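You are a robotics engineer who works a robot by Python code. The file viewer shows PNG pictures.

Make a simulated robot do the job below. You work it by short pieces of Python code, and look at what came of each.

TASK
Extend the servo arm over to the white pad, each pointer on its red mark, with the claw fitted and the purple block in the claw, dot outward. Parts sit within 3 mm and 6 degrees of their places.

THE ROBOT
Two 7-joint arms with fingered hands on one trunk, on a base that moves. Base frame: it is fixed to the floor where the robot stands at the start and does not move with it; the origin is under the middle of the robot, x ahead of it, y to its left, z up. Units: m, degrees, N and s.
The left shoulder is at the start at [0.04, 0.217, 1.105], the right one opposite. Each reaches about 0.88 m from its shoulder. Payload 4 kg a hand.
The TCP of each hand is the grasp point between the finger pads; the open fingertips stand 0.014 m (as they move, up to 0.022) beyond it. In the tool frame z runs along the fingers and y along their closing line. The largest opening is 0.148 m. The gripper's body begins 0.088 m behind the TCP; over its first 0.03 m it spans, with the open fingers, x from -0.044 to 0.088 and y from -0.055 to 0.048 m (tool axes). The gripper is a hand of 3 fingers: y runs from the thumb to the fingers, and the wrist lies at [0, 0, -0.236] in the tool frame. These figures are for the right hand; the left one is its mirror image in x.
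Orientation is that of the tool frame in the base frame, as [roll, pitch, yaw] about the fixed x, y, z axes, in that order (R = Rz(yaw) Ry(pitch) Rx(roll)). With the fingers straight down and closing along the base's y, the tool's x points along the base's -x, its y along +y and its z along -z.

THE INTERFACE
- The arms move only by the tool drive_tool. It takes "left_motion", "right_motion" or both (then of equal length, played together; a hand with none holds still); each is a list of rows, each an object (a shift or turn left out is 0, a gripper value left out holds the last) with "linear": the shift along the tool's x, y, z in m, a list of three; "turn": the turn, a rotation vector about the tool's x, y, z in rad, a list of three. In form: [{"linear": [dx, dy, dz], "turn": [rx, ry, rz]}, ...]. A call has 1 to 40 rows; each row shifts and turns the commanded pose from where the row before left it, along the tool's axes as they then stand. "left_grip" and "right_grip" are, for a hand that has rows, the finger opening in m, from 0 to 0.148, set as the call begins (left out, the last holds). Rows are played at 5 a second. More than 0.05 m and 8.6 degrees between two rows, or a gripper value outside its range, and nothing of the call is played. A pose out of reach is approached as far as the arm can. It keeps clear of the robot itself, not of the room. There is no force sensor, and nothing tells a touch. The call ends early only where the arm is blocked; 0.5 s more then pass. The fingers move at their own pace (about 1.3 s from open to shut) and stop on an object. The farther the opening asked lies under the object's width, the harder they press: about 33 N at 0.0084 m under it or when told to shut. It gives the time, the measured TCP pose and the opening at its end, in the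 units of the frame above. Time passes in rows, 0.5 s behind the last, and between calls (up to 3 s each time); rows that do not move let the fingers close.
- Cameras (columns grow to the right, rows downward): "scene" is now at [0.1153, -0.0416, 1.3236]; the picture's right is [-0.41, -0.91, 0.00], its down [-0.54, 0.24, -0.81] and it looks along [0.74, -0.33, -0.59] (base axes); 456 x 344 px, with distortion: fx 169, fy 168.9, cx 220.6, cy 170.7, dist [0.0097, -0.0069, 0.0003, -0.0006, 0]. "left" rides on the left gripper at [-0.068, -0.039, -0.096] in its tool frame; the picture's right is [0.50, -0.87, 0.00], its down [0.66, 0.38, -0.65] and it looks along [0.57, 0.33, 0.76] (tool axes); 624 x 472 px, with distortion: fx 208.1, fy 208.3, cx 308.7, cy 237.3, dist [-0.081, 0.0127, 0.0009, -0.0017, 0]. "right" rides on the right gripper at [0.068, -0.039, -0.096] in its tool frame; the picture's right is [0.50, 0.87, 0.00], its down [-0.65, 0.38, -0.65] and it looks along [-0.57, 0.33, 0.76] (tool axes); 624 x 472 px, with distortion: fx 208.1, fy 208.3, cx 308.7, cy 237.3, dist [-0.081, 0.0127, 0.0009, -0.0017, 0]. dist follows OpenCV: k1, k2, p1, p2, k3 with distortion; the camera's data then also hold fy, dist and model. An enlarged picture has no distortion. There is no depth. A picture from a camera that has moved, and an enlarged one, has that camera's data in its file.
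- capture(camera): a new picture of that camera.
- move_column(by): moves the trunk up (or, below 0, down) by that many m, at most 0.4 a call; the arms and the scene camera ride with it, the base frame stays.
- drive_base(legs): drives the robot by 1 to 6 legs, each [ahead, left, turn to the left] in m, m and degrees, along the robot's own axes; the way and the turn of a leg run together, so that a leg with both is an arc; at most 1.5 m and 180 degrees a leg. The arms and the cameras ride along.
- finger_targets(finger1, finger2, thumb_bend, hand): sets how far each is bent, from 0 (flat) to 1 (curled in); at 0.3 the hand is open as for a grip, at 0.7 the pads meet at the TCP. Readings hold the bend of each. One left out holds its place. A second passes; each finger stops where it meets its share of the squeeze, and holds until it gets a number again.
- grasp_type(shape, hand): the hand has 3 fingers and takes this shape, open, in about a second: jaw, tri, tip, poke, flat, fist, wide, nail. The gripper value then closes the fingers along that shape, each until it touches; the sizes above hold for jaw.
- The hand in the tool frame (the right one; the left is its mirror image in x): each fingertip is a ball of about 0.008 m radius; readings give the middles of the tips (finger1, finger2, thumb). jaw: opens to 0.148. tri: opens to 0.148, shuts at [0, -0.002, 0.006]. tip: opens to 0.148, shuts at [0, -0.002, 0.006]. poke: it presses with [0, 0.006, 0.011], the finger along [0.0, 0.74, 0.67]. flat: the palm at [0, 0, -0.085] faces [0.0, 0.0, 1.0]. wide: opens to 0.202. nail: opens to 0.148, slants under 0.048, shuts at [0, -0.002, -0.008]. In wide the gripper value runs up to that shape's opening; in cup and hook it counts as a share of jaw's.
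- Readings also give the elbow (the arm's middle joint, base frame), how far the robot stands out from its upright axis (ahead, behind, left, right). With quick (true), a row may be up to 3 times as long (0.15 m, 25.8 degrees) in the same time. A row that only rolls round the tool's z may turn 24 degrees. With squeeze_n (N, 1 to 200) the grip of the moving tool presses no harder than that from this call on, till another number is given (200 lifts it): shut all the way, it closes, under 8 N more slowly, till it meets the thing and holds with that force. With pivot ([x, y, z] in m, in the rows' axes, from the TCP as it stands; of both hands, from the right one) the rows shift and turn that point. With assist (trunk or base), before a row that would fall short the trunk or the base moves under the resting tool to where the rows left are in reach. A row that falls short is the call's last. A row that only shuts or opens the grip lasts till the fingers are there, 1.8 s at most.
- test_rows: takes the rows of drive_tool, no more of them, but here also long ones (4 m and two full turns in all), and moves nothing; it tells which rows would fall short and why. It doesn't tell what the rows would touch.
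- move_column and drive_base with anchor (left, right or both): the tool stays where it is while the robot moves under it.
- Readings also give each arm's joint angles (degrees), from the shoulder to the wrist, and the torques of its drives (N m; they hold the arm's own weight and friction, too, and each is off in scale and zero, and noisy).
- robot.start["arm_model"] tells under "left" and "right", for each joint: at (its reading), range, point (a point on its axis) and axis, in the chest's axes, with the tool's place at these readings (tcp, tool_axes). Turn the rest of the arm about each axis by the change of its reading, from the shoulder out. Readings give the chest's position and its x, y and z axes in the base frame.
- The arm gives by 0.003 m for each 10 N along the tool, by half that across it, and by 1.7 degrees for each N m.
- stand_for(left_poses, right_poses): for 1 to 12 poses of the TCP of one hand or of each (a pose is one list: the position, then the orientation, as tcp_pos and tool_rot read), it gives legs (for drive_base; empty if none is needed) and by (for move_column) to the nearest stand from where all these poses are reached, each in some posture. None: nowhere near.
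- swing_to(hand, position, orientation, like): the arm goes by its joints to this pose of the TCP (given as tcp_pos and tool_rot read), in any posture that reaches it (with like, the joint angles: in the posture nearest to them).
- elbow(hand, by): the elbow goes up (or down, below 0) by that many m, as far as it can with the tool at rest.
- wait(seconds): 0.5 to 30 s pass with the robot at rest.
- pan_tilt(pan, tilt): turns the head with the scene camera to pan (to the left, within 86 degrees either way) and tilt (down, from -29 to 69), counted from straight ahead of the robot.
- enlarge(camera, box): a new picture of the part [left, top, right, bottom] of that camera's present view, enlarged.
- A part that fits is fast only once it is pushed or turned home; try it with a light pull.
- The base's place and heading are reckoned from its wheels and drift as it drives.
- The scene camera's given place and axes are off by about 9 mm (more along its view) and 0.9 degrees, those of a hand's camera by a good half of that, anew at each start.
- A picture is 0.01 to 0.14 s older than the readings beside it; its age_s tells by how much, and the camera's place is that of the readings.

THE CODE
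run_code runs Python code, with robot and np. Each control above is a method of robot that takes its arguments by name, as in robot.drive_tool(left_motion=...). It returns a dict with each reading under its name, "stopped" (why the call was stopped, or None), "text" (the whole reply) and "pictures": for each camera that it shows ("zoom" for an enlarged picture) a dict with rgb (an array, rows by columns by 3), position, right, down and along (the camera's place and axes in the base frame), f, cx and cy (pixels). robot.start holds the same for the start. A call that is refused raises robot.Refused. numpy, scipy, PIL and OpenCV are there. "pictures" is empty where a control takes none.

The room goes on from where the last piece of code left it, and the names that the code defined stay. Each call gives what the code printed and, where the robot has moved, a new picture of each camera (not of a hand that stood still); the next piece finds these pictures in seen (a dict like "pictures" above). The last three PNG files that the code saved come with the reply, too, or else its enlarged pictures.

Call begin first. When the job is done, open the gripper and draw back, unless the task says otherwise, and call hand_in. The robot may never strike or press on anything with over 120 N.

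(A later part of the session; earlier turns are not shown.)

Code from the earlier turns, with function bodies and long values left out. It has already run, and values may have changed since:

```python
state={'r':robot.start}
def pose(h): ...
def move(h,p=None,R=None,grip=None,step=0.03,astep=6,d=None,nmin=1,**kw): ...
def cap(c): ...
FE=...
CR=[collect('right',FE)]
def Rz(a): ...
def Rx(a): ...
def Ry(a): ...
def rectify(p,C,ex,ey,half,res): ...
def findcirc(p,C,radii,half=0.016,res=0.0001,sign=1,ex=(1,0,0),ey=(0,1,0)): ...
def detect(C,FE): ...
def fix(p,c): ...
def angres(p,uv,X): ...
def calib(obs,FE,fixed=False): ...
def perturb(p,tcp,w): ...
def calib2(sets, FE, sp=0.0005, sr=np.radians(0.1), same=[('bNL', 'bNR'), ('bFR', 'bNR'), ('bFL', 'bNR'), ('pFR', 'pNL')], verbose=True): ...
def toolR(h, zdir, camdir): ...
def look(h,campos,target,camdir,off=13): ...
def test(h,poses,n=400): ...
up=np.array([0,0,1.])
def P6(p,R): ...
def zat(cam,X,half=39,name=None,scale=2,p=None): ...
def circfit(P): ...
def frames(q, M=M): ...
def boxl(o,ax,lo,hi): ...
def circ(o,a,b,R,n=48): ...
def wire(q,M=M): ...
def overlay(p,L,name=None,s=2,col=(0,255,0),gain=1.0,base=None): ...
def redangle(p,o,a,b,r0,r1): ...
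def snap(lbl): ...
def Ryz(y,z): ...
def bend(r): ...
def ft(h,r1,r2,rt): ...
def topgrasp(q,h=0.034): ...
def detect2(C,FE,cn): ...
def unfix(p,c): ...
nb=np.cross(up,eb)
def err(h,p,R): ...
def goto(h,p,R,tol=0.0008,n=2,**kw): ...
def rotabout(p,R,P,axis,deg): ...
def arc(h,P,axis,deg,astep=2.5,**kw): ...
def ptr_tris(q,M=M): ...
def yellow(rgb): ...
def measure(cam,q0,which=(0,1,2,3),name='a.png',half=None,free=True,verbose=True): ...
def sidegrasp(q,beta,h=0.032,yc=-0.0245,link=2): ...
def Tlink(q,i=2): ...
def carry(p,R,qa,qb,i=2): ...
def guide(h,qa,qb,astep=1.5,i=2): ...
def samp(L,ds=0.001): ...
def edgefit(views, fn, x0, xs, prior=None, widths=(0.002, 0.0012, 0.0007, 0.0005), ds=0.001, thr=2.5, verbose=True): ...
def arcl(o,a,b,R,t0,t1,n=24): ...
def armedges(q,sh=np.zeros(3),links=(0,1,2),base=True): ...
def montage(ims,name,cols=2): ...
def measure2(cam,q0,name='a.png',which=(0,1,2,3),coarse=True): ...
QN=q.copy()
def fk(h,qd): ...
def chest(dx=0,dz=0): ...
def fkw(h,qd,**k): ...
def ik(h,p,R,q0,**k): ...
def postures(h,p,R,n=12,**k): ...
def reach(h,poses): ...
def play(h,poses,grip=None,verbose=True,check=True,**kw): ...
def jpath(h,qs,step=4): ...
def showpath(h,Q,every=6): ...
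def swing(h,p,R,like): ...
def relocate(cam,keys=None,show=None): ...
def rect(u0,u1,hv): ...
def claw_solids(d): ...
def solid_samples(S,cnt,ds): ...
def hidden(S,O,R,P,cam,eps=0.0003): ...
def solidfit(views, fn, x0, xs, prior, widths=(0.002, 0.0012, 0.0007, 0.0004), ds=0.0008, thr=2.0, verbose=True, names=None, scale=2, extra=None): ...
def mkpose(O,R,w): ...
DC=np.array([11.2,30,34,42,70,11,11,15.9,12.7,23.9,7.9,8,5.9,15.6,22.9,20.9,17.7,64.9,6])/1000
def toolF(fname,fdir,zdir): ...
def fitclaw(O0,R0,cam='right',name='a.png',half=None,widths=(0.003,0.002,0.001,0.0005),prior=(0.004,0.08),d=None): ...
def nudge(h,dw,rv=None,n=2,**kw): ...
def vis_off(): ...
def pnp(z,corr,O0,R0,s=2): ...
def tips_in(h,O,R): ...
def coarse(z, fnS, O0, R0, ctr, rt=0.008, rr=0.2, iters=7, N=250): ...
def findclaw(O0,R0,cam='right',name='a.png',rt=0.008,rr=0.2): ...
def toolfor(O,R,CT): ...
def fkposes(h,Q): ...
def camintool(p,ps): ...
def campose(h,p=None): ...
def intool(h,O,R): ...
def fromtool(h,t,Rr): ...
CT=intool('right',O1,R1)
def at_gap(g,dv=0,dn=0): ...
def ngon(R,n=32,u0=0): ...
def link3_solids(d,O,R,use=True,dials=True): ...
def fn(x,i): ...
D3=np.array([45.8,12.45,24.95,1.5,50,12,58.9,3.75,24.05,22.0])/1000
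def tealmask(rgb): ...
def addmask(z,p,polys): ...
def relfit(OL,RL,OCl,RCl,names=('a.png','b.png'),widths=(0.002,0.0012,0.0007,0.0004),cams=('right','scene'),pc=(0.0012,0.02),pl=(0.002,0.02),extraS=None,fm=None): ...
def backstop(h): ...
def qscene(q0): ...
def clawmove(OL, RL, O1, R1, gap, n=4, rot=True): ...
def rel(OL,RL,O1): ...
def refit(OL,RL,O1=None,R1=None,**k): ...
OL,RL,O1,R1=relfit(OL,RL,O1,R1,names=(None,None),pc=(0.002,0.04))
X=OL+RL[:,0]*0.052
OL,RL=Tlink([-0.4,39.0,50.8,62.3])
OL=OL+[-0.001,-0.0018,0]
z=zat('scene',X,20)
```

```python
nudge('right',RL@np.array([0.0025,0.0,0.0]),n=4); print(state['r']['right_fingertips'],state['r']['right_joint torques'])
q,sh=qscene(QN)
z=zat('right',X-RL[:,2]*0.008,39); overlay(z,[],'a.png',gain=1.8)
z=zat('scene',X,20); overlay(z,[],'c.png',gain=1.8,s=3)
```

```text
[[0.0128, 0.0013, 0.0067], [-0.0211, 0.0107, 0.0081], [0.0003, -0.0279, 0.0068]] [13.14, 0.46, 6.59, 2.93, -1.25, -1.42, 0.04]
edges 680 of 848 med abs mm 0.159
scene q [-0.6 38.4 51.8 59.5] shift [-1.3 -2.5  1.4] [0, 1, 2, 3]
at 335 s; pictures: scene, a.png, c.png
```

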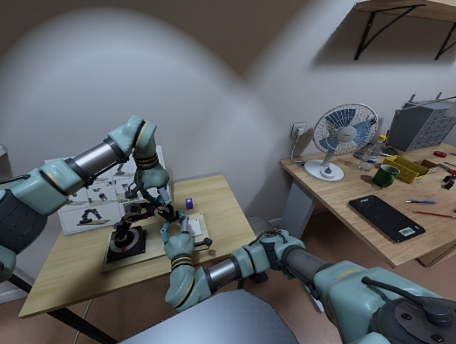

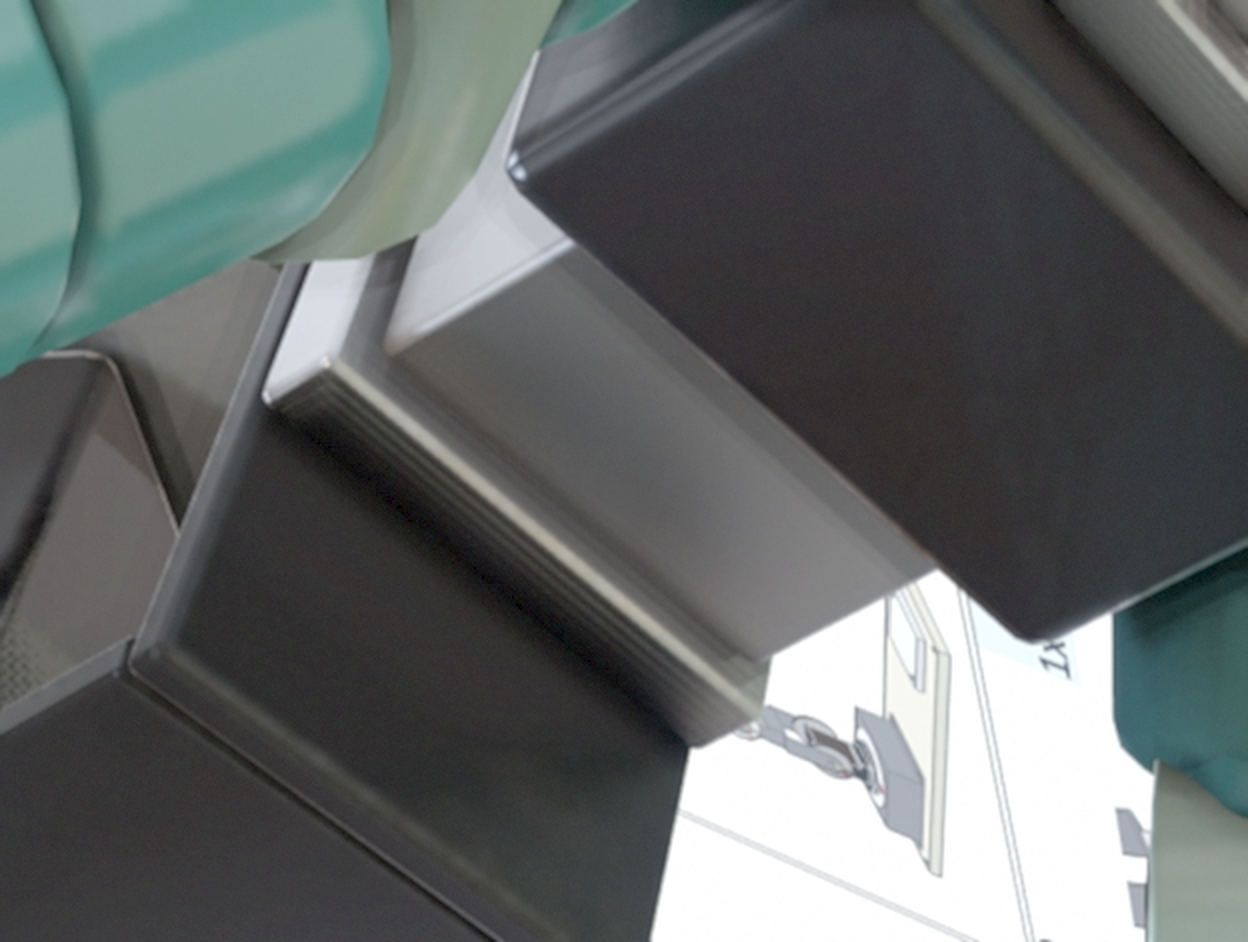

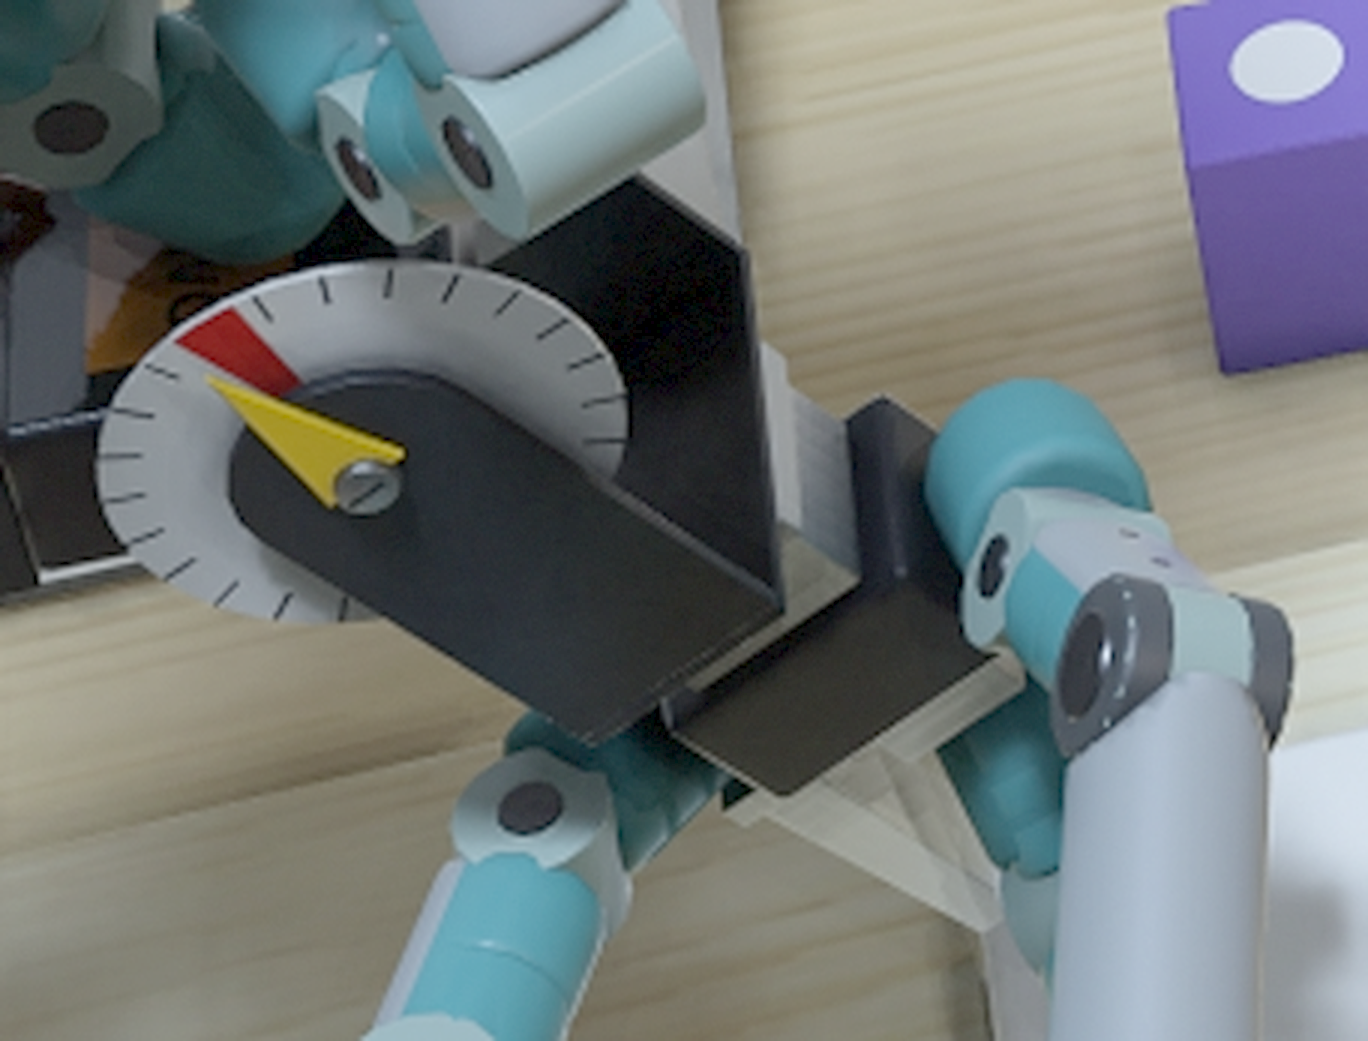

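```python
nudge('right',RL@np.array([-0.002,0.002,-0.0005]),n=4); print(state['r']['right_fingertips'],state['r']['right_joint torques'])
ft('right',0.016,0.029,0.031)
ft('right',0.024,0.040,0.040)
r=move('right',d=-nb*0.035,step=0.007)
q,sh=qscene([0,39,51,60])
z=zat('scene',X+RL[:,0]*0.02,28); overlay(z,[],'c.png',gain=1.5)
```

```text
[[0.0123, 0.0066, 0.006], [-0.022, 0.0126, 0.0069], [0.0, -0.0248, 0.0075]] [13.74, -0.6, 7.03, 3.26, -1.33, -1.12, -0.04]
right [0.65, 0.57, 0.57] [[0.0146, 0.0085, 0.0063], [-0.0275, 0.0159, 0.0063], [-0.0003, -0.0341, 0.0065]]
right [0.61, 0.52, 0.52] [[0.021, 0.012, 0.0055], [-0.0362, 0.0209, 0.006], [0.0001, -0.0414, 0.0065]]
right t 340.2 stopped None pos [0.5082, -0.0432, 0.8116] rot [-91.6, 32.3, -97.9] w 0.0425
edges 675 of 848 med abs mm 0.142
scene q [-0.7 38.5 51.2 60.3] shift [-1.2 -2.4  1.3] [0, 1, 2, 3]
at 340 s; pictures: scene, right, c.png
```

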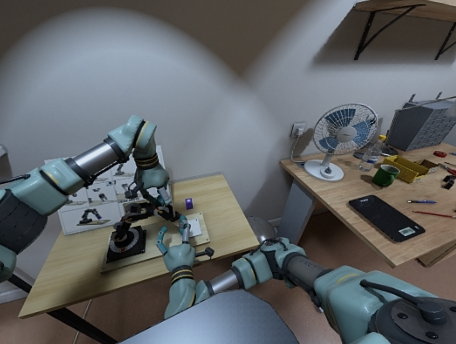

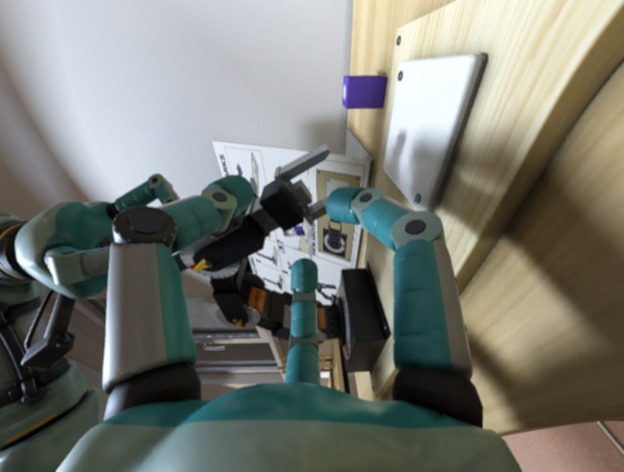

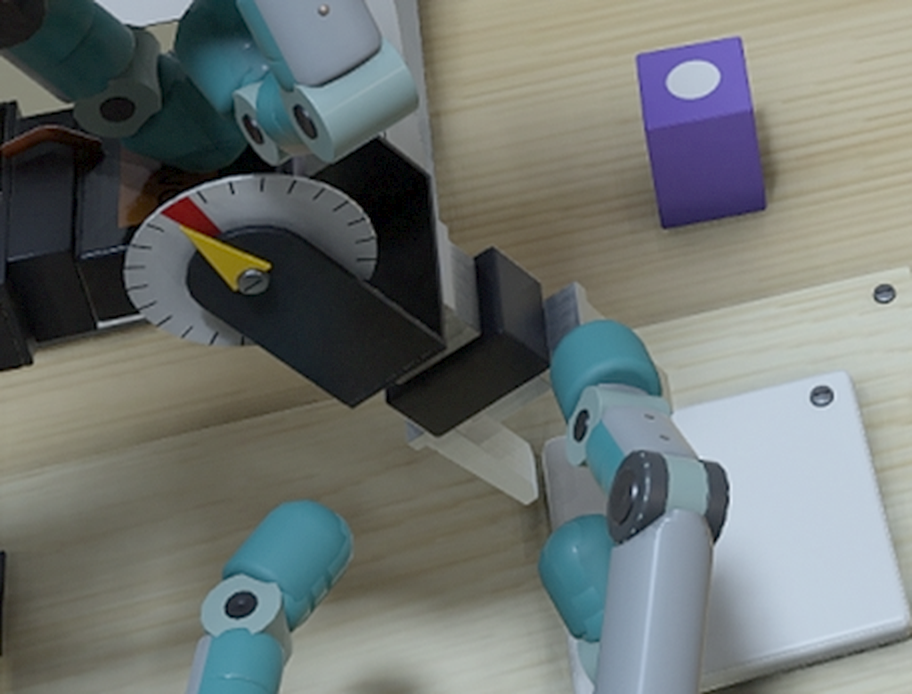

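```python
r=move('left',d=[0,0,0.06],step=0.015)
r=move('right',[0.505,-0.10,0.835],step=0.012)
q,sh=qscene([0,39,51,60])
OL,RL=Tlink([-0.5,39,51.2,60.3]); OL=OL+[-0.001,-0.0018,0]
p=cap('right'); Xc=OL+RL[:,0]*0.07
zr=zat('right',Xc,70,p=p); zs_=zat('scene',Xc,28)
def fn(x,i):
    a,Ra=mkpose(OL+RL[:,0]*0.05,RL,x[:6]); b,Rb=mkpose(a,Ra,x[6:12]); sh=0 if i==0 else x[12:15]
    return link3_solids(D3,a-Ra[:,0]*0.05+sh,Ra)+[(claw_solids(DC),b+sh,Rb,True)]
x=solidfit([zr,zs_],fn,np.zeros(15),np.r_[[.001]*3,[.01]*3,[.001]*3,[.01]*3,[.001]*3],np.r_[[.003]*3,[.03]*3,[.002]*3,[.03]*3,[.002]*3],widths=(0.003,0.002,0.0012,0.0007,0.0004),names=['a.png','b.png'],ds=0.001)
print('claw vs seat',RL.T@x[6:9]*1000,RL.T@np.degrees(x[9:12]),'link',x[:3]*1000,RL.T@np.degrees(x[3:6]))
```

```text
left t 341.4 stopped None pos [0.555, -0.0074, 0.9742] rot [-179.6, -0.3, -6.6] w 0.0
right t 343.0 stopped None pos [0.5065, -0.1018, 0.8374] rot [-91.6, 32.4, -97.9] w 0.0425
edges 654 of 848 med abs mm 0.143
scene q [-0.5 38.5 51.5 59.4] shift [-0.9 -2.2  0.8] [0, 1, 2, 3]
edges 2271 med abs mm 0.152
claw vs seat [0.2129 0.529  0.9541] [ 0.9114 -0.0958  0.0289] link [ 0.733   1.3704 -0.6253] [-0.1919  0.4896  0.4855]
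at 343 s; pictures: scene, right, left, a.png, b.png
```

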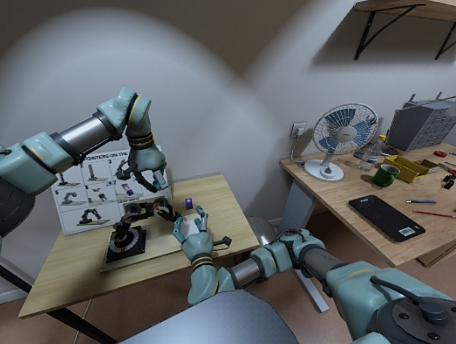

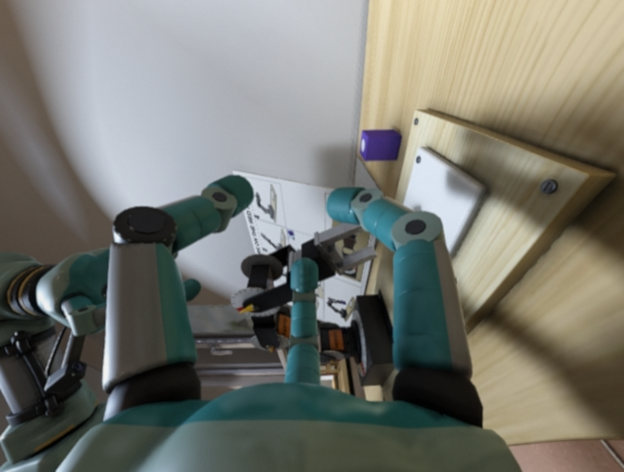

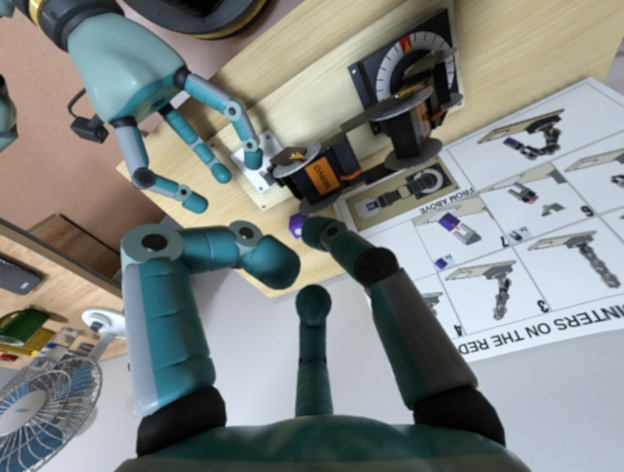

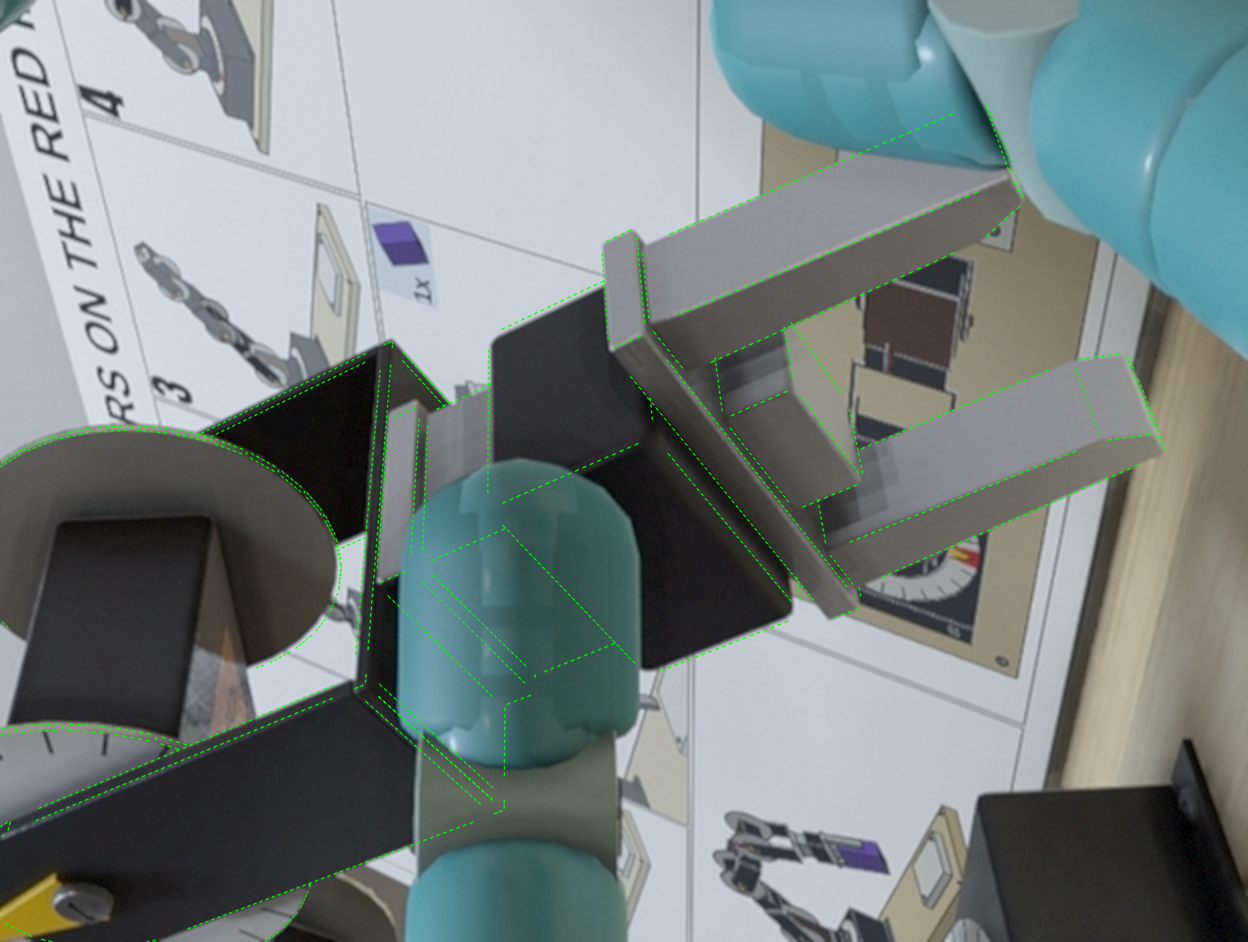

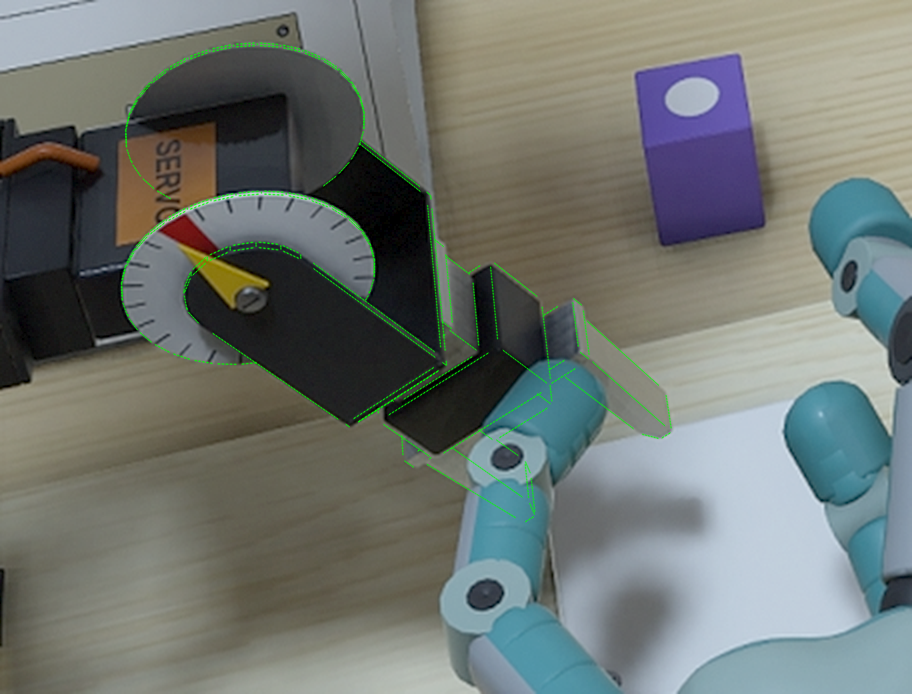

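```python
VB=[fix(CR[i]['z']['dot'],'right') for i in (0,2,3,5,7)]
def block_solids(d): return [(rect(-d[0],0,d[1]),d[2])]   # origin at the middle of the dot face, u out of the dot
yaw0=-9
def fn(x,i):
    R=np.stack([up,Rz(x[3])@[1,0,0],Rz(x[3])@[0,1,0]],1); return [(block_solids(x[4:7]),x[:3]+x[7+3*i:10+3*i],R,True)]
x=solidfit(VB,fn,np.r_[FE['dot'],yaw0,0.041,0.015,0.015,np.zeros(15)],np.r_[[.001]*3,1,[.001]*18],np.r_[[.002]*3,5,[.003]*3,[.0003]*15],widths=(0.002,0.0012,0.0007,0.0004),names=['a.png','b.png','c.png'],scale=1)
print(x[:7],x[7:]*1000)
```

```text
edges 1582 med abs mm 0.044
[ 0.6756 -0.1178  0.7635 -8.7864  0.0412  0.0147  0.0145] [ 0.0707 -0.934  -0.9105  0.0291  0.6778 -0.216  -0.4323 -0.8092  1.4673 -0.3949 -0.004   0.5486  0.722   1.0729 -0.8887]
at 343 s; pictures: a.png, b.png, c.png
```

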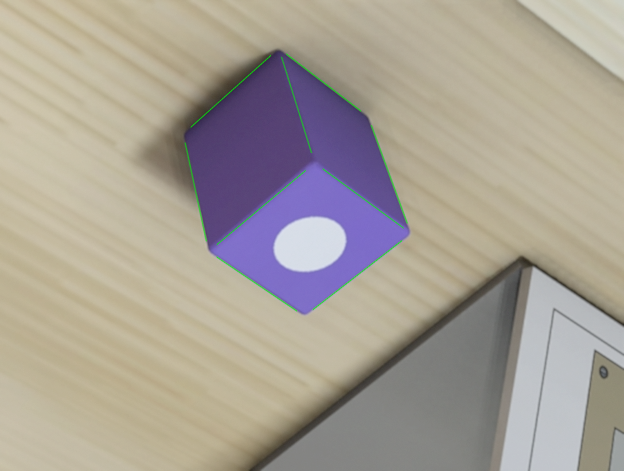

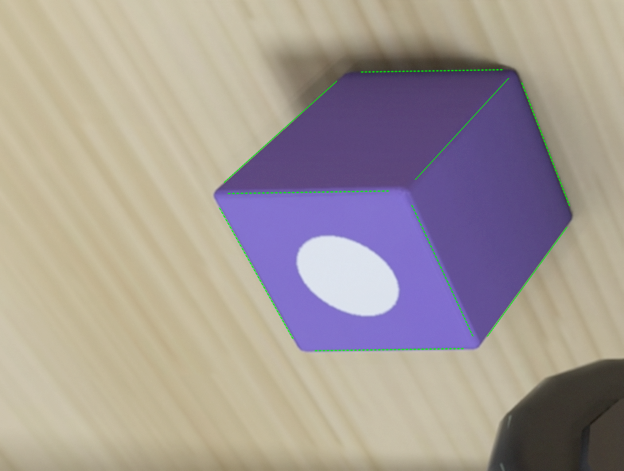

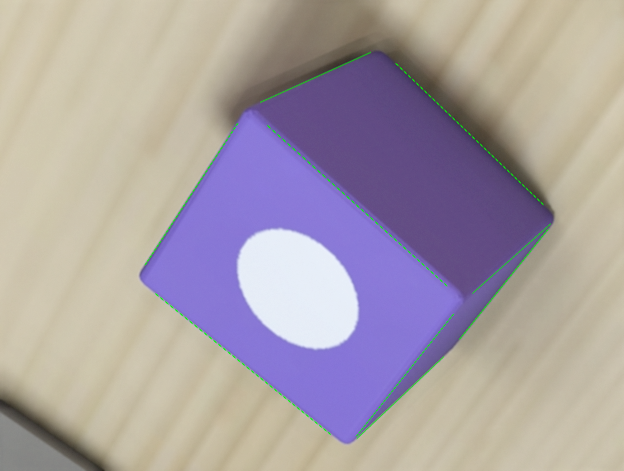

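```python
DB=np.array([0.0414,0.0147,0.0147]); Ob=x[:3].copy(); yawb=x[3]
Rb0=np.stack([up,Rz(yawb)@[0,1,0],Rz(yawb)@[-1,0,0]],1)   # u out of the dot, v the way the hand points
print(np.linalg.det(Rb0))
def blockgrasp(O,R,gam=15,dl=0.013,rl=0.0245):
    g=np.radians(gam); z=R[:,1]*np.cos(g)-R[:,0]*np.sin(g); Rt=Ryz(-R[:,0],z)
    mid=O-R[:,0]*dl-R[:,1]*0.002
    return mid-Rt@np.array([0,rl/2,0.006]),Rt
pb,Rbg=blockgrasp(Ob,Rb0); print(pb,pb-Rbg[:,2]*0.236)
QI=[0,36,47.5,59]
oi,Ri=Tlink(QI); pi_,Rii=blockgrasp(oi+Ri[:,0]*0.164,Ri); print(pi_,pi_-Rii[:,2]*0.236)
for dx in (0.06,0.09):
    print('pick',dx); postures('right',pb,Rbg,dx=dx,n=16)
    print('ins'); postures('right',pi_,Rii,dx=dx,n=16)
print(state['r']['right_joint angles'])
```

```text
0.9999999999999999
[ 0.6749 -0.1224  0.7639] [ 0.6401 -0.3477  0.825 ]
[ 0.5454 -0.1064  0.7768] [ 0.5224 -0.3232  0.8672]
pick 0.06
    [  70.   27. -115.   38.   -7.   78. -145.] margin 27 elbow [ 0.41 -0.36  0.98]
    [  65.   28.  -98.   38. -160.  -78.   86.] margin 4 elbow [ 0.4  -0.36  0.96]
    [ 51.  24. -46.  38. 153. -88. 106.] margin 11 elbow [ 0.37 -0.35  0.91]
    [  53.   26.  -56.   38.  -67.   84. -127.] margin 36 elbow [ 0.38 -0.35  0.92]
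ins
    [ 47.  48. -68.  90. 146. -52. -70.] margin 18 elbow [ 0.3  -0.47  0.94]
    [ 34.  42. -45.  90. -83.  66.  89.] margin 54 elbow [ 0.27 -0.45  0.88]
    [  68.   50. -102.   90.  -26.   40.   62.] margin 45 elbow [ 0.33 -0.48  1.  ]
    [  88.   42. -137.   90. -140.  -43. -130.] margin 10 elbow [ 0.38 -0.44  1.07]
    [  87.   42. -136.   90.   17.   43.   28.] margin 11 elbow [ 0.38 -0.45  1.07]
pick 0.09
    [  71.   34. -116.   54.   -3.   68. -145.] margin 27 elbow [ 0.42 -0.4   0.99]
    [  65.   35.  -98.   54. -164.  -67.   81.] margin 0 elbow [ 0.41 -0.4   0.97]
    [ 46.  31. -48.  54. 152. -79. 107.] margin 12 elbow [ 0.37 -0.38  0.89]
    [  49.   33.  -58.   54.  -62.   75. -120.] margin 52 elbow [ 0.38 -0.39  0.91]
ins
    [ 46.  52. -71.  97. 145. -46. -72.] margin 19 elbow [ 0.31 -0.49  0.94]
    [ 30.  45. -44.  97. -83.  62.  92.] margin 47 elbow [ 0.28 -0.46  0.88]
    [  70.   52. -107.   97.  -19.   35.   59.] margin 40 elbow [ 0.35 -0.49  1.02]
    [  88.   45. -136.   97. -141.  -38. -135.] margin 11 elbow [ 0.4  -0.46  1.07]
[42.8, 26.2, -91.1, 120.2, -2.8, -125.4, -15.6]
at 343 s; pictures: none, as the robot has not moved
```

```python
for c in ['scene','right','left']:
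    p=cap(c)
    from PIL import Image
    Image.fromarray(p['rgb']).resize((p['rgb'].shape[1]*2,p['rgb'].shape[0]*2),Image.LANCZOS).save(c+'.png')
```

```text
at 343 s; pictures: scene.png, right.png, left.png
```

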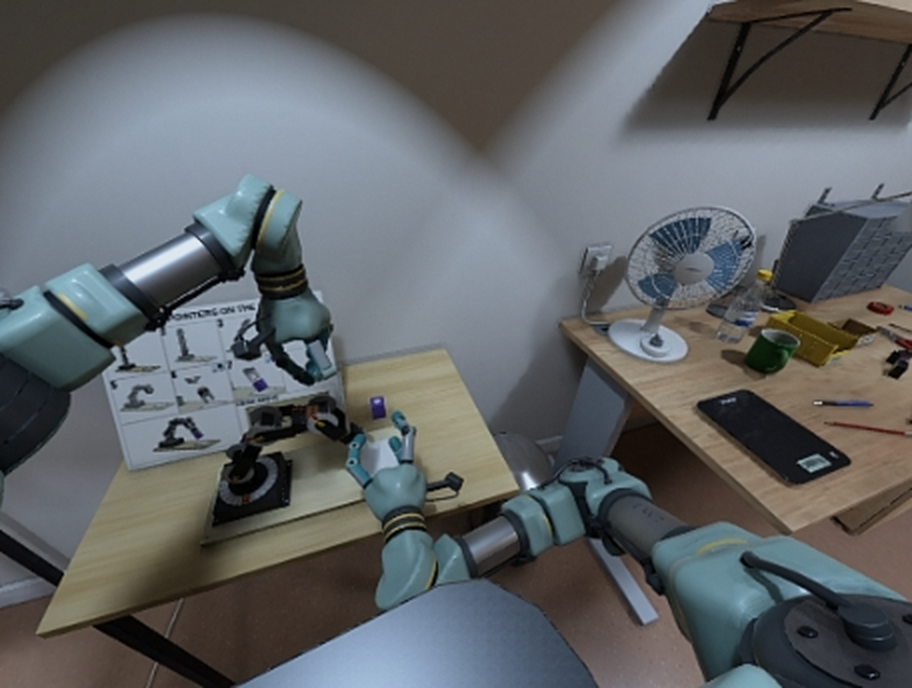

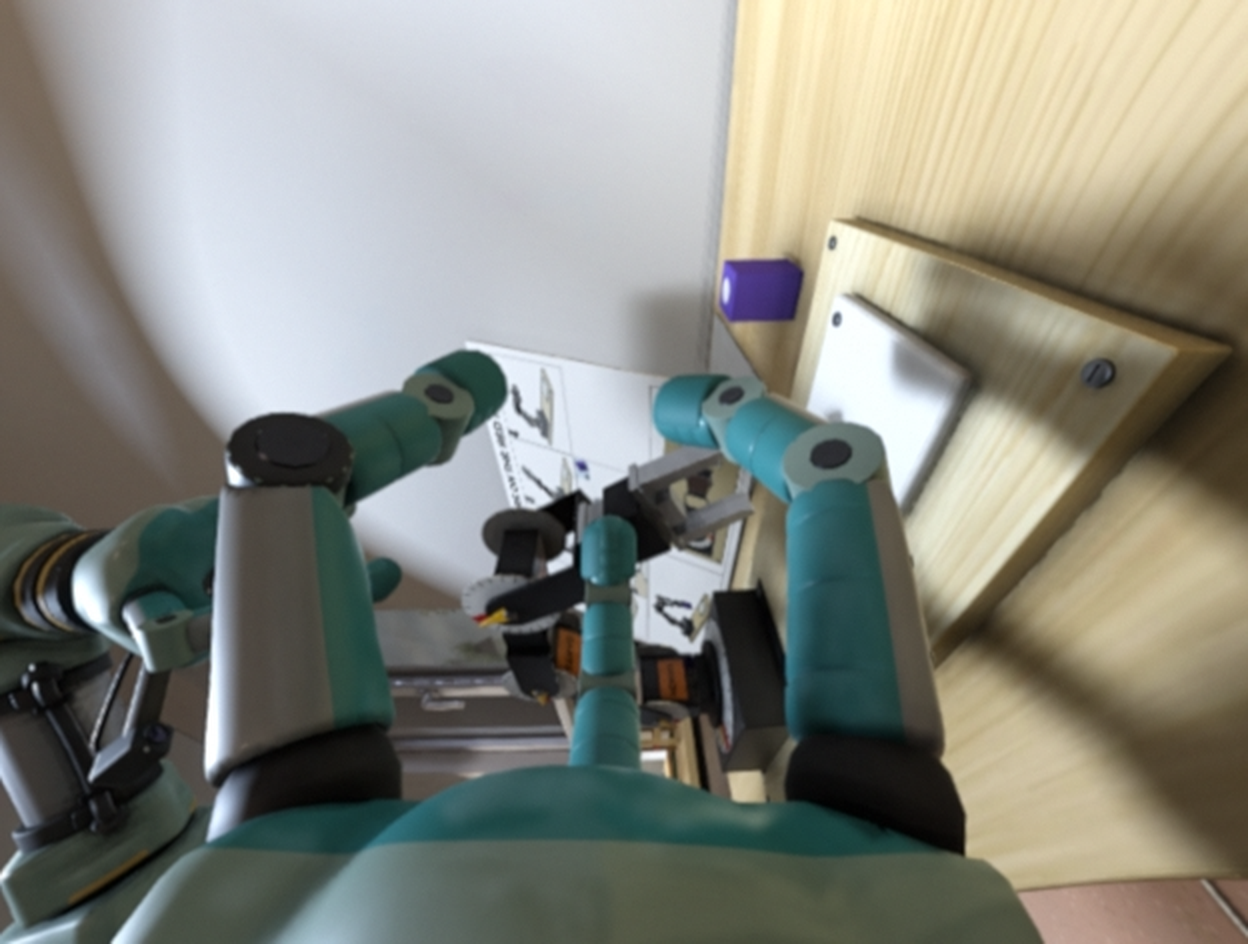

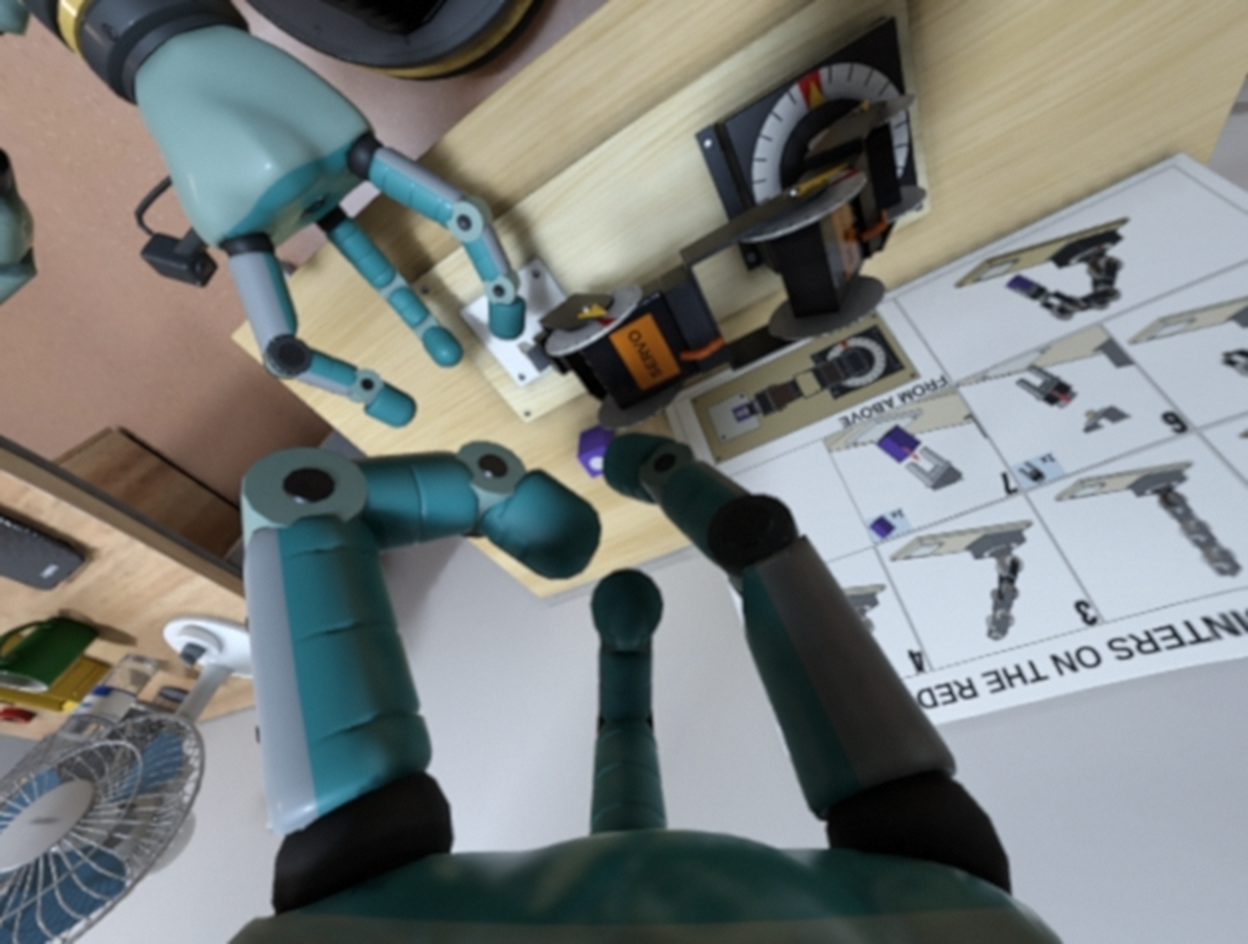

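```python
print(tips_in('right',*Tlink([-0.5,39,51.3,60])))
r=move('right',d=[-0.005,-0.05,0.0]); print(r['right_joint angles'])
r=move('right',d=[0.04,-0.08,0.12]); print(r['right_joint angles'])
r=move('left',d=[-0.02,0.03,0.09]); print(r['left_joint angles'])
pb,Rbg=blockgrasp(Ob,Rb0)
QI=np.array([0,36,47.5,59.]); oi,Ri=Tlink(QI); pi_,Rii=blockgrasp(oi+Ri[:,0]*0.164,Ri)
print(pb,Rbg,pi_,Rii)
```

```text
[[119.8 -58.8 -32.1]
 [ 73.4 -24.2 -30.6]
 [ 76.3 -96.3 -29.8]]
right t 344.0 stopped None pos [0.5016, -0.1505, 0.8369] rot [-91.5, 32.4, -98.0] w 0.0425
[43.5, 34.3, -93.2, 124.1, -4.4, -122.8, -12.9]
right t 345.7 stopped None pos [0.5409, -0.2306, 0.9572] rot [-91.6, 32.4, -98.0] w 0.0426
[58.7, 49.6, -85.7, 136.7, 10.6, -114.2, -20.9]
left t 347.1 stopped None pos [0.5357, 0.0231, 1.0652] rot [-179.6, -0.3, -6.5] w 0.0
[106.4, 9.0, -79.7, 68.9, -131.7, 137.3, 94.2]
[ 0.6749 -0.1224  0.7639] [[ 0.9883 -0.0395  0.1475]
 [-0.1528 -0.2558  0.9546]
 [ 0.     -0.9659 -0.2588]] [ 0.5454 -0.1064  0.7768] [[-0.9944  0.0403  0.0973]
 [ 0.1053  0.3806  0.9187]
 [-0.      0.9239 -0.3827]]
at 347 s; pictures: scene, right, left
```

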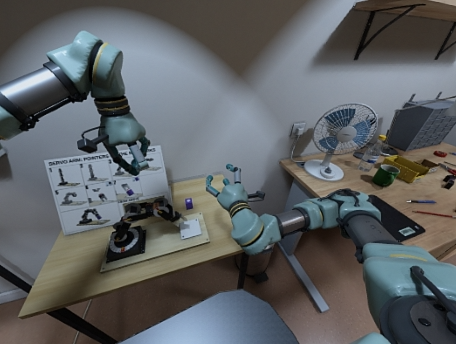

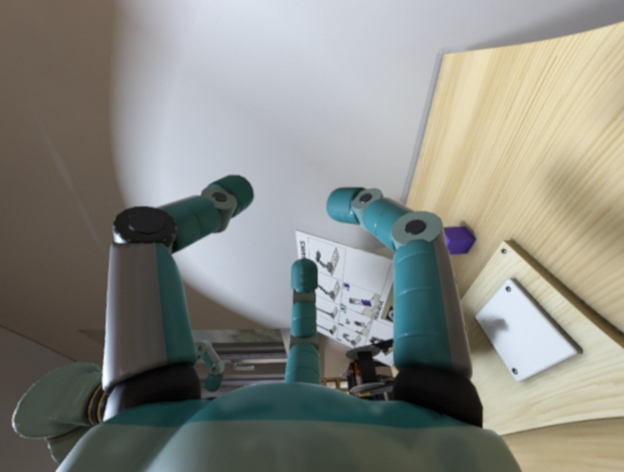

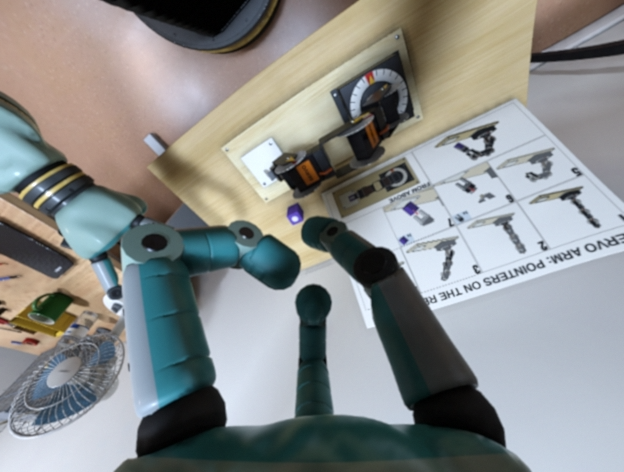

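```python
for dx in (0.06,0.08):
    print('dx',dx); print('pick'); postures('right',pb,Rbg,n=30,dx=dx)
    print('ins'); postures('right',pi_,Rii,n=30,dx=dx)
    print('left QT'); postures('left',*sidegrasp([0,39,51,60],120,0.029,-0.021),n=16,dx=dx)
    print('left QI'); postures('left',*sidegrasp(QI,120,0.029,-0.021),n=16,dx=dx)
print(sidegrasp([0,39,51,60],120,0.029,-0.021))
print(state['r']['stands out'])
```

```text
dx 0.06
pick
    [  69.   28. -112.   39.  -10.   78. -143.] margin 29 elbow [ 0.41 -0.36  0.98]
    [  67.   28. -104.   39. -154.  -77.   83.] margin 10 elbow [ 0.4  -0.36  0.97]
    [ 51.  24. -46.  39. 153. -87. 106.] margin 11 elbow [ 0.37 -0.35  0.91]
    [  53.   26.  -56.   39.  -67.   84. -126.] margin 37 elbow [ 0.38 -0.36  0.92]
ins
    [ 48.  49. -69.  90. 147. -51. -71.] margin 17 elbow [ 0.3  -0.47  0.94]
    [ 35.  43. -46.  90. -82.  64.  89.] margin 54 elbow [ 0.27 -0.45  0.89]
    [  69.   50. -103.   90.  -25.   40.   62.] margin 44 elbow [ 0.33 -0.48  1.01]
    [  88.   42. -137.   90. -139.  -44. -131.] margin 10 elbow [ 0.38 -0.44  1.08]
    [  88.   42. -137.   90.   18.   43.   27.] margin 10 elbow [ 0.38 -0.45  1.07]
left QT
    [ 103.  -13. -116.   72.  143. -118.  -67.] margin 10 elbow [0.44 0.11 1.17]
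    [ 100.  -12. -112.   72. -124.  124.   31.] margin 11 elbow [0.44 0.12 1.16]
    [  86.   -9.  -90.   72.  152. -164.  -32.] margin 0 elbow [0.45 0.13 1.08]
left QI
    [ 106.   -7. -114.   78.  141. -111.  -71.] margin 16 elbow [0.44 0.14 1.19]
    [ 101.   -6. -106.   78. -123.  120.   34.] margin 17 elbow [0.45 0.15 1.17]
    [  87.   -4.  -86.   78.  146. -154.  -40.] margin 10 elbow [0.46 0.16 1.09]
dx 0.08
pick
    [  70.   33. -112.   50.   -8.   70. -142.] margin 30 elbow [ 0.41 -0.39  0.98]
    [  66.   33. -101.   50. -160.  -70.   81.] margin 4 elbow [ 0.41 -0.39  0.97]
    [ 47.  29. -47.  50. 152. -81. 107.] margin 12 elbow [ 0.37 -0.37  0.9 ]
    [  50.   31.  -56.   50.  -65.   78. -121.] margin 48 elbow [ 0.38 -0.38  0.91]
    [  79.   27. -142.   50. -117.  -77.   66.] margin 5 elbow [ 0.44 -0.36  1.02]
ins
    [ 47.  51. -71.  95. 145. -48. -71.] margin 19 elbow [ 0.31 -0.48  0.94]
    [ 33.  45. -47.  95. -81.  61.  91.] margin 49 elbow [ 0.28 -0.46  0.89]
    [  68.   52. -104.   95.  -24.   37.   62.] margin 43 elbow [ 0.34 -0.49  1.01]
    [  89.   43. -138.   95. -138.  -41. -135.] margin 9 elbow [ 0.39 -0.45  1.08]
    [  87.   45. -135.   95.   17.   39.   27.] margin 12 elbow [ 0.39 -0.46  1.07]
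left QT
    [ 102.  -11. -113.   78.  143. -121.  -61.] margin 12 elbow [0.46 0.12 1.17]
    [ 101.  -11. -111.   78. -123.  124.   35.] margin 12 elbow [0.46 0.12 1.16]
    [  87.   -8.  -91.   78.  155. -164.  -27.] margin 0 elbow [0.47 0.13 1.08]
left QI
    [ 106.   -7. -113.   83.  141. -110.  -67.] margin 16 elbow [0.46 0.15 1.2 ]
    [ 101.   -5. -106.   83. -122.  120.   38.] margin 18 elbow [0.47 0.16 1.17]
    [  86.   -4.  -84.   83.  152. -161.  -29.] margin 3 elbow [0.48 0.16 1.08]
(array([ 0.5331, -0.0229,  0.8713]), array([[-0.0912, -0.9944,  0.0527],
       [-0.8612,  0.1053,  0.4972],
       [-0.5   , -0.    , -0.866 ]]))
[0.611, 0.276, 0.316, 0.542]
at 347 s; pictures: none, as the robot has not moved
```

```python
q0=np.array(state['r']['right_joint angles'])
ppre=np.array([0.56,-0.17,0.93])
qpre,e,m=ik('right',ppre,Rbg,np.array([69,35,-100,60,-20,70,-140.])); print(np.round(qpre),e,m)
qm=np.array([70,50,-95,110,0,-20,-70.])
Q=jpath('right',[q0,qm,qpre]); showpath('right',Q,4)
print([ (np.round(a,2)) for a in fkw('right',q0)[2]])
```

```text
[  85.   53. -104.   80.  -21.   60. -118.] 0.003015005726228264 43.11729440323806
[  59.   50.  -86.  136.   10. -110.  -23.] tcp [ 0.54 -0.22  0.95] cam [ 0.44 -0.29  0.95] wrist [ 0.31 -0.2   0.96] elb [ 0.26 -0.48  0.97]
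[ 61.  50. -88. 131.   8. -95. -31.] tcp [ 0.56 -0.2   0.93] cam [ 0.47 -0.28  0.94] wrist [ 0.33 -0.21  0.96] elb [ 0.26 -0.48  0.98]
[ 63.  50. -89. 127.   7. -79. -39.] tcp [ 0.58 -0.17  0.9 ] cam [ 0.5  -0.26  0.93] wrist [ 0.35 -0.21  0.95] elb [ 0.27 -0.48  0.99]
[ 65.  50. -91. 122.   5. -63. -47.] tcp [ 0.58 -0.14  0.89] cam [ 0.52 -0.25  0.91] wrist [ 0.37 -0.22  0.94] elb [ 0.27 -0.48  1.  ]
[ 67.  50. -92. 118.   3. -48. -56.] tcp [ 0.59 -0.12  0.87] cam [ 0.55 -0.23  0.91] wrist [ 0.39 -0.23  0.94] elb [ 0.27 -0.48  1.  ]
[ 69.  50. -94. 113.   1. -32. -64.] tcp [ 0.58 -0.1   0.87] cam [ 0.56 -0.22  0.9 ] wrist [ 0.41 -0.24  0.94] elb [ 0.27 -0.48  1.01]
[ 71.  50. -95. 109.  -1. -16. -72.] tcp [ 0.58 -0.09  0.87] cam [ 0.58 -0.21  0.9 ] wrist [ 0.43 -0.26  0.94] elb [ 0.28 -0.48  1.02]
[ 74.  51. -97. 103.  -5.  -0. -82.] tcp [ 0.58 -0.1   0.88] cam [ 0.6  -0.21  0.92] wrist [ 0.45 -0.28  0.94] elb [ 0.28 -0.48  1.03]
[ 77.  51. -99.  97.  -9.  16. -91.] tcp [ 0.58 -0.11  0.89] cam [ 0.61 -0.22  0.94] wrist [ 0.48 -0.31  0.95] elb [ 0.28 -0.48  1.04]
[  80.   52. -101.   91.  -14.   32. -101.] tcp [ 0.58 -0.13  0.9 ] cam [ 0.62 -0.23  0.95] wrist [ 0.5  -0.34  0.96] elb [ 0.28 -0.49  1.06]
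[  83.   52. -103.   85.  -18.   48. -110.] tcp [ 0.57 -0.15  0.92] cam [ 0.62 -0.25  0.98] wrist [ 0.51 -0.37  0.98] elb [ 0.28 -0.49  1.07]
[  85.   53. -104.   80.  -21.   60. -118.] tcp [ 0.56 -0.17  0.93] cam [ 0.61 -0.26  0.99] wrist [ 0.53 -0.4   0.99] elb [ 0.28 -0.49  1.08]
[array([ 0.03, -0.15,  1.11]), array([ 0.03, -0.22,  1.11]), array([ 0.1 , -0.3 ,  1.07]), array([ 0.26, -0.48,  0.97]), array([ 0.29, -0.39,  0.96]), array([ 0.3 , -0.2 ,  0.96]), array([ 0.36, -0.21,  0.96])]
at 347 s; pictures: none, as the robot has not moved
```

```python
qa=np.array([78,58,-90,124,7,-90,-35.]); qm=np.array([88,60,-98,100,0,-15,-72.])
ppre=np.array([0.56,-0.19,0.98])
qpre,e,m=ik('right',ppre,Rbg,np.array([85,53,-100,80,-20,60,-120.])); print(np.round(qpre),e,m)
Q=jpath('right',[q0,qa,qm,qpre]); showpath('right',Q,4)
PP=fkposes('right',Q); print(len(PP))
try: reach('right',PP); print('ok')
except Exception as e: print(e)
```

```text
[  91.   55. -104.   80.  -24.   64. -113.] 7.32343223149581e-05 43.133813437971554
[  61.   51.  -86.  135.   10. -111.  -23.] tcp [ 0.55 -0.24  0.97] cam [ 0.45 -0.3   0.97] wrist [ 0.32 -0.21  0.97] elb [ 0.26 -0.48  0.99]
[ 72.  56. -89. 128.   8. -97. -31.] tcp [ 0.6  -0.28  1.03] cam [ 0.49 -0.34  1.03] wrist [ 0.37 -0.25  1.01] elb [ 0.26 -0.5   1.04]
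[ 79.  58. -91. 121.   6. -82. -39.] tcp [ 0.63 -0.3   1.05] cam [ 0.53 -0.37  1.06] wrist [ 0.4  -0.28  1.03] elb [ 0.25 -0.51  1.06]
[ 81.  59. -93. 116.   5. -66. -47.] tcp [ 0.65 -0.28  1.03] cam [ 0.56 -0.36  1.05] wrist [ 0.42 -0.29  1.03] elb [ 0.25 -0.51  1.07]
[ 83.  59. -94. 111.   3. -51. -54.] tcp [ 0.67 -0.27  1.02] cam [ 0.59 -0.36  1.05] wrist [ 0.44 -0.31  1.04] elb [ 0.25 -0.51  1.08]
[ 85.  59. -96. 106.   2. -35. -62.] tcp [ 0.68 -0.27  1.01] cam [ 0.61 -0.36  1.05] wrist [ 0.45 -0.33  1.04] elb [ 0.25 -0.52  1.09]
[ 87.  60. -98. 101.   0. -19. -70.] tcp [ 0.68 -0.26  1.01] cam [ 0.63 -0.36  1.05] wrist [ 0.47 -0.36  1.05] elb [ 0.24 -0.52  1.09]
[ 88.  59. -99.  97.  -4.  -3. -78.] tcp [ 0.67 -0.24  1.01] cam [ 0.64 -0.35  1.05] wrist [ 0.48 -0.37  1.05] elb [ 0.25 -0.52  1.1 ]
[  89.   58. -100.   93.   -8.   13.  -86.] tcp [ 0.65 -0.21  1.  ] cam [ 0.64 -0.33  1.05] wrist [ 0.49 -0.38  1.04] elb [ 0.25 -0.51  1.1 ]
[  90.   58. -101.   89.  -13.   28.  -94.] tcp [ 0.63 -0.2   0.99] cam [ 0.64 -0.31  1.05] wrist [ 0.5  -0.39  1.04] elb [ 0.26 -0.51  1.1 ]
[  90.   57. -102.   85.  -18.   44. -103.] tcp [ 0.6  -0.19  0.98] cam [ 0.63 -0.29  1.04] wrist [ 0.51 -0.4   1.04] elb [ 0.26 -0.51  1.1 ]
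[  91.   56. -104.   81.  -23.   60. -111.] tcp [ 0.57 -0.19  0.98] cam [ 0.62 -0.28  1.04] wrist [ 0.52 -0.41  1.04] elb [ 0.27 -0.5   1.1 ]
[  91.   55. -104.   80.  -24.   64. -113.] tcp [ 0.56 -0.19  0.98] cam [ 0.61 -0.28  1.04] wrist [ 0.53 -0.42  1.04] elb [ 0.27 -0.5   1.1 ]
46
ok
at 347 s; pictures: scene
```

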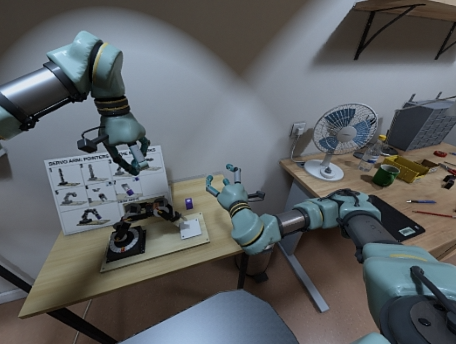

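```python
r=move('left',d=[-0.06,0.10,0.02]); print(r['left_joint angles'])
r=play('right',PP); print(r['right_joint angles'], r['right_elbow'])
```

```text
left t 348.4 stopped None pos [0.4763, 0.1244, 1.0823] rot [-179.7, -0.4, -6.5] w 0.0
[108.1, 27.1, -77.2, 92.3, -127.9, 141.6, 98.2]
right t 359.1 stopped None pos [0.5632, -0.1913, 0.9756] rot [-104.9, 0.4, -8.9] w 0.0426
[80.7, 56.1, -87.9, 80.5, -35.9, 65.8, -105.4] [0.2612, -0.502, 1.0735]
at 359 s; pictures: scene, right, left
```

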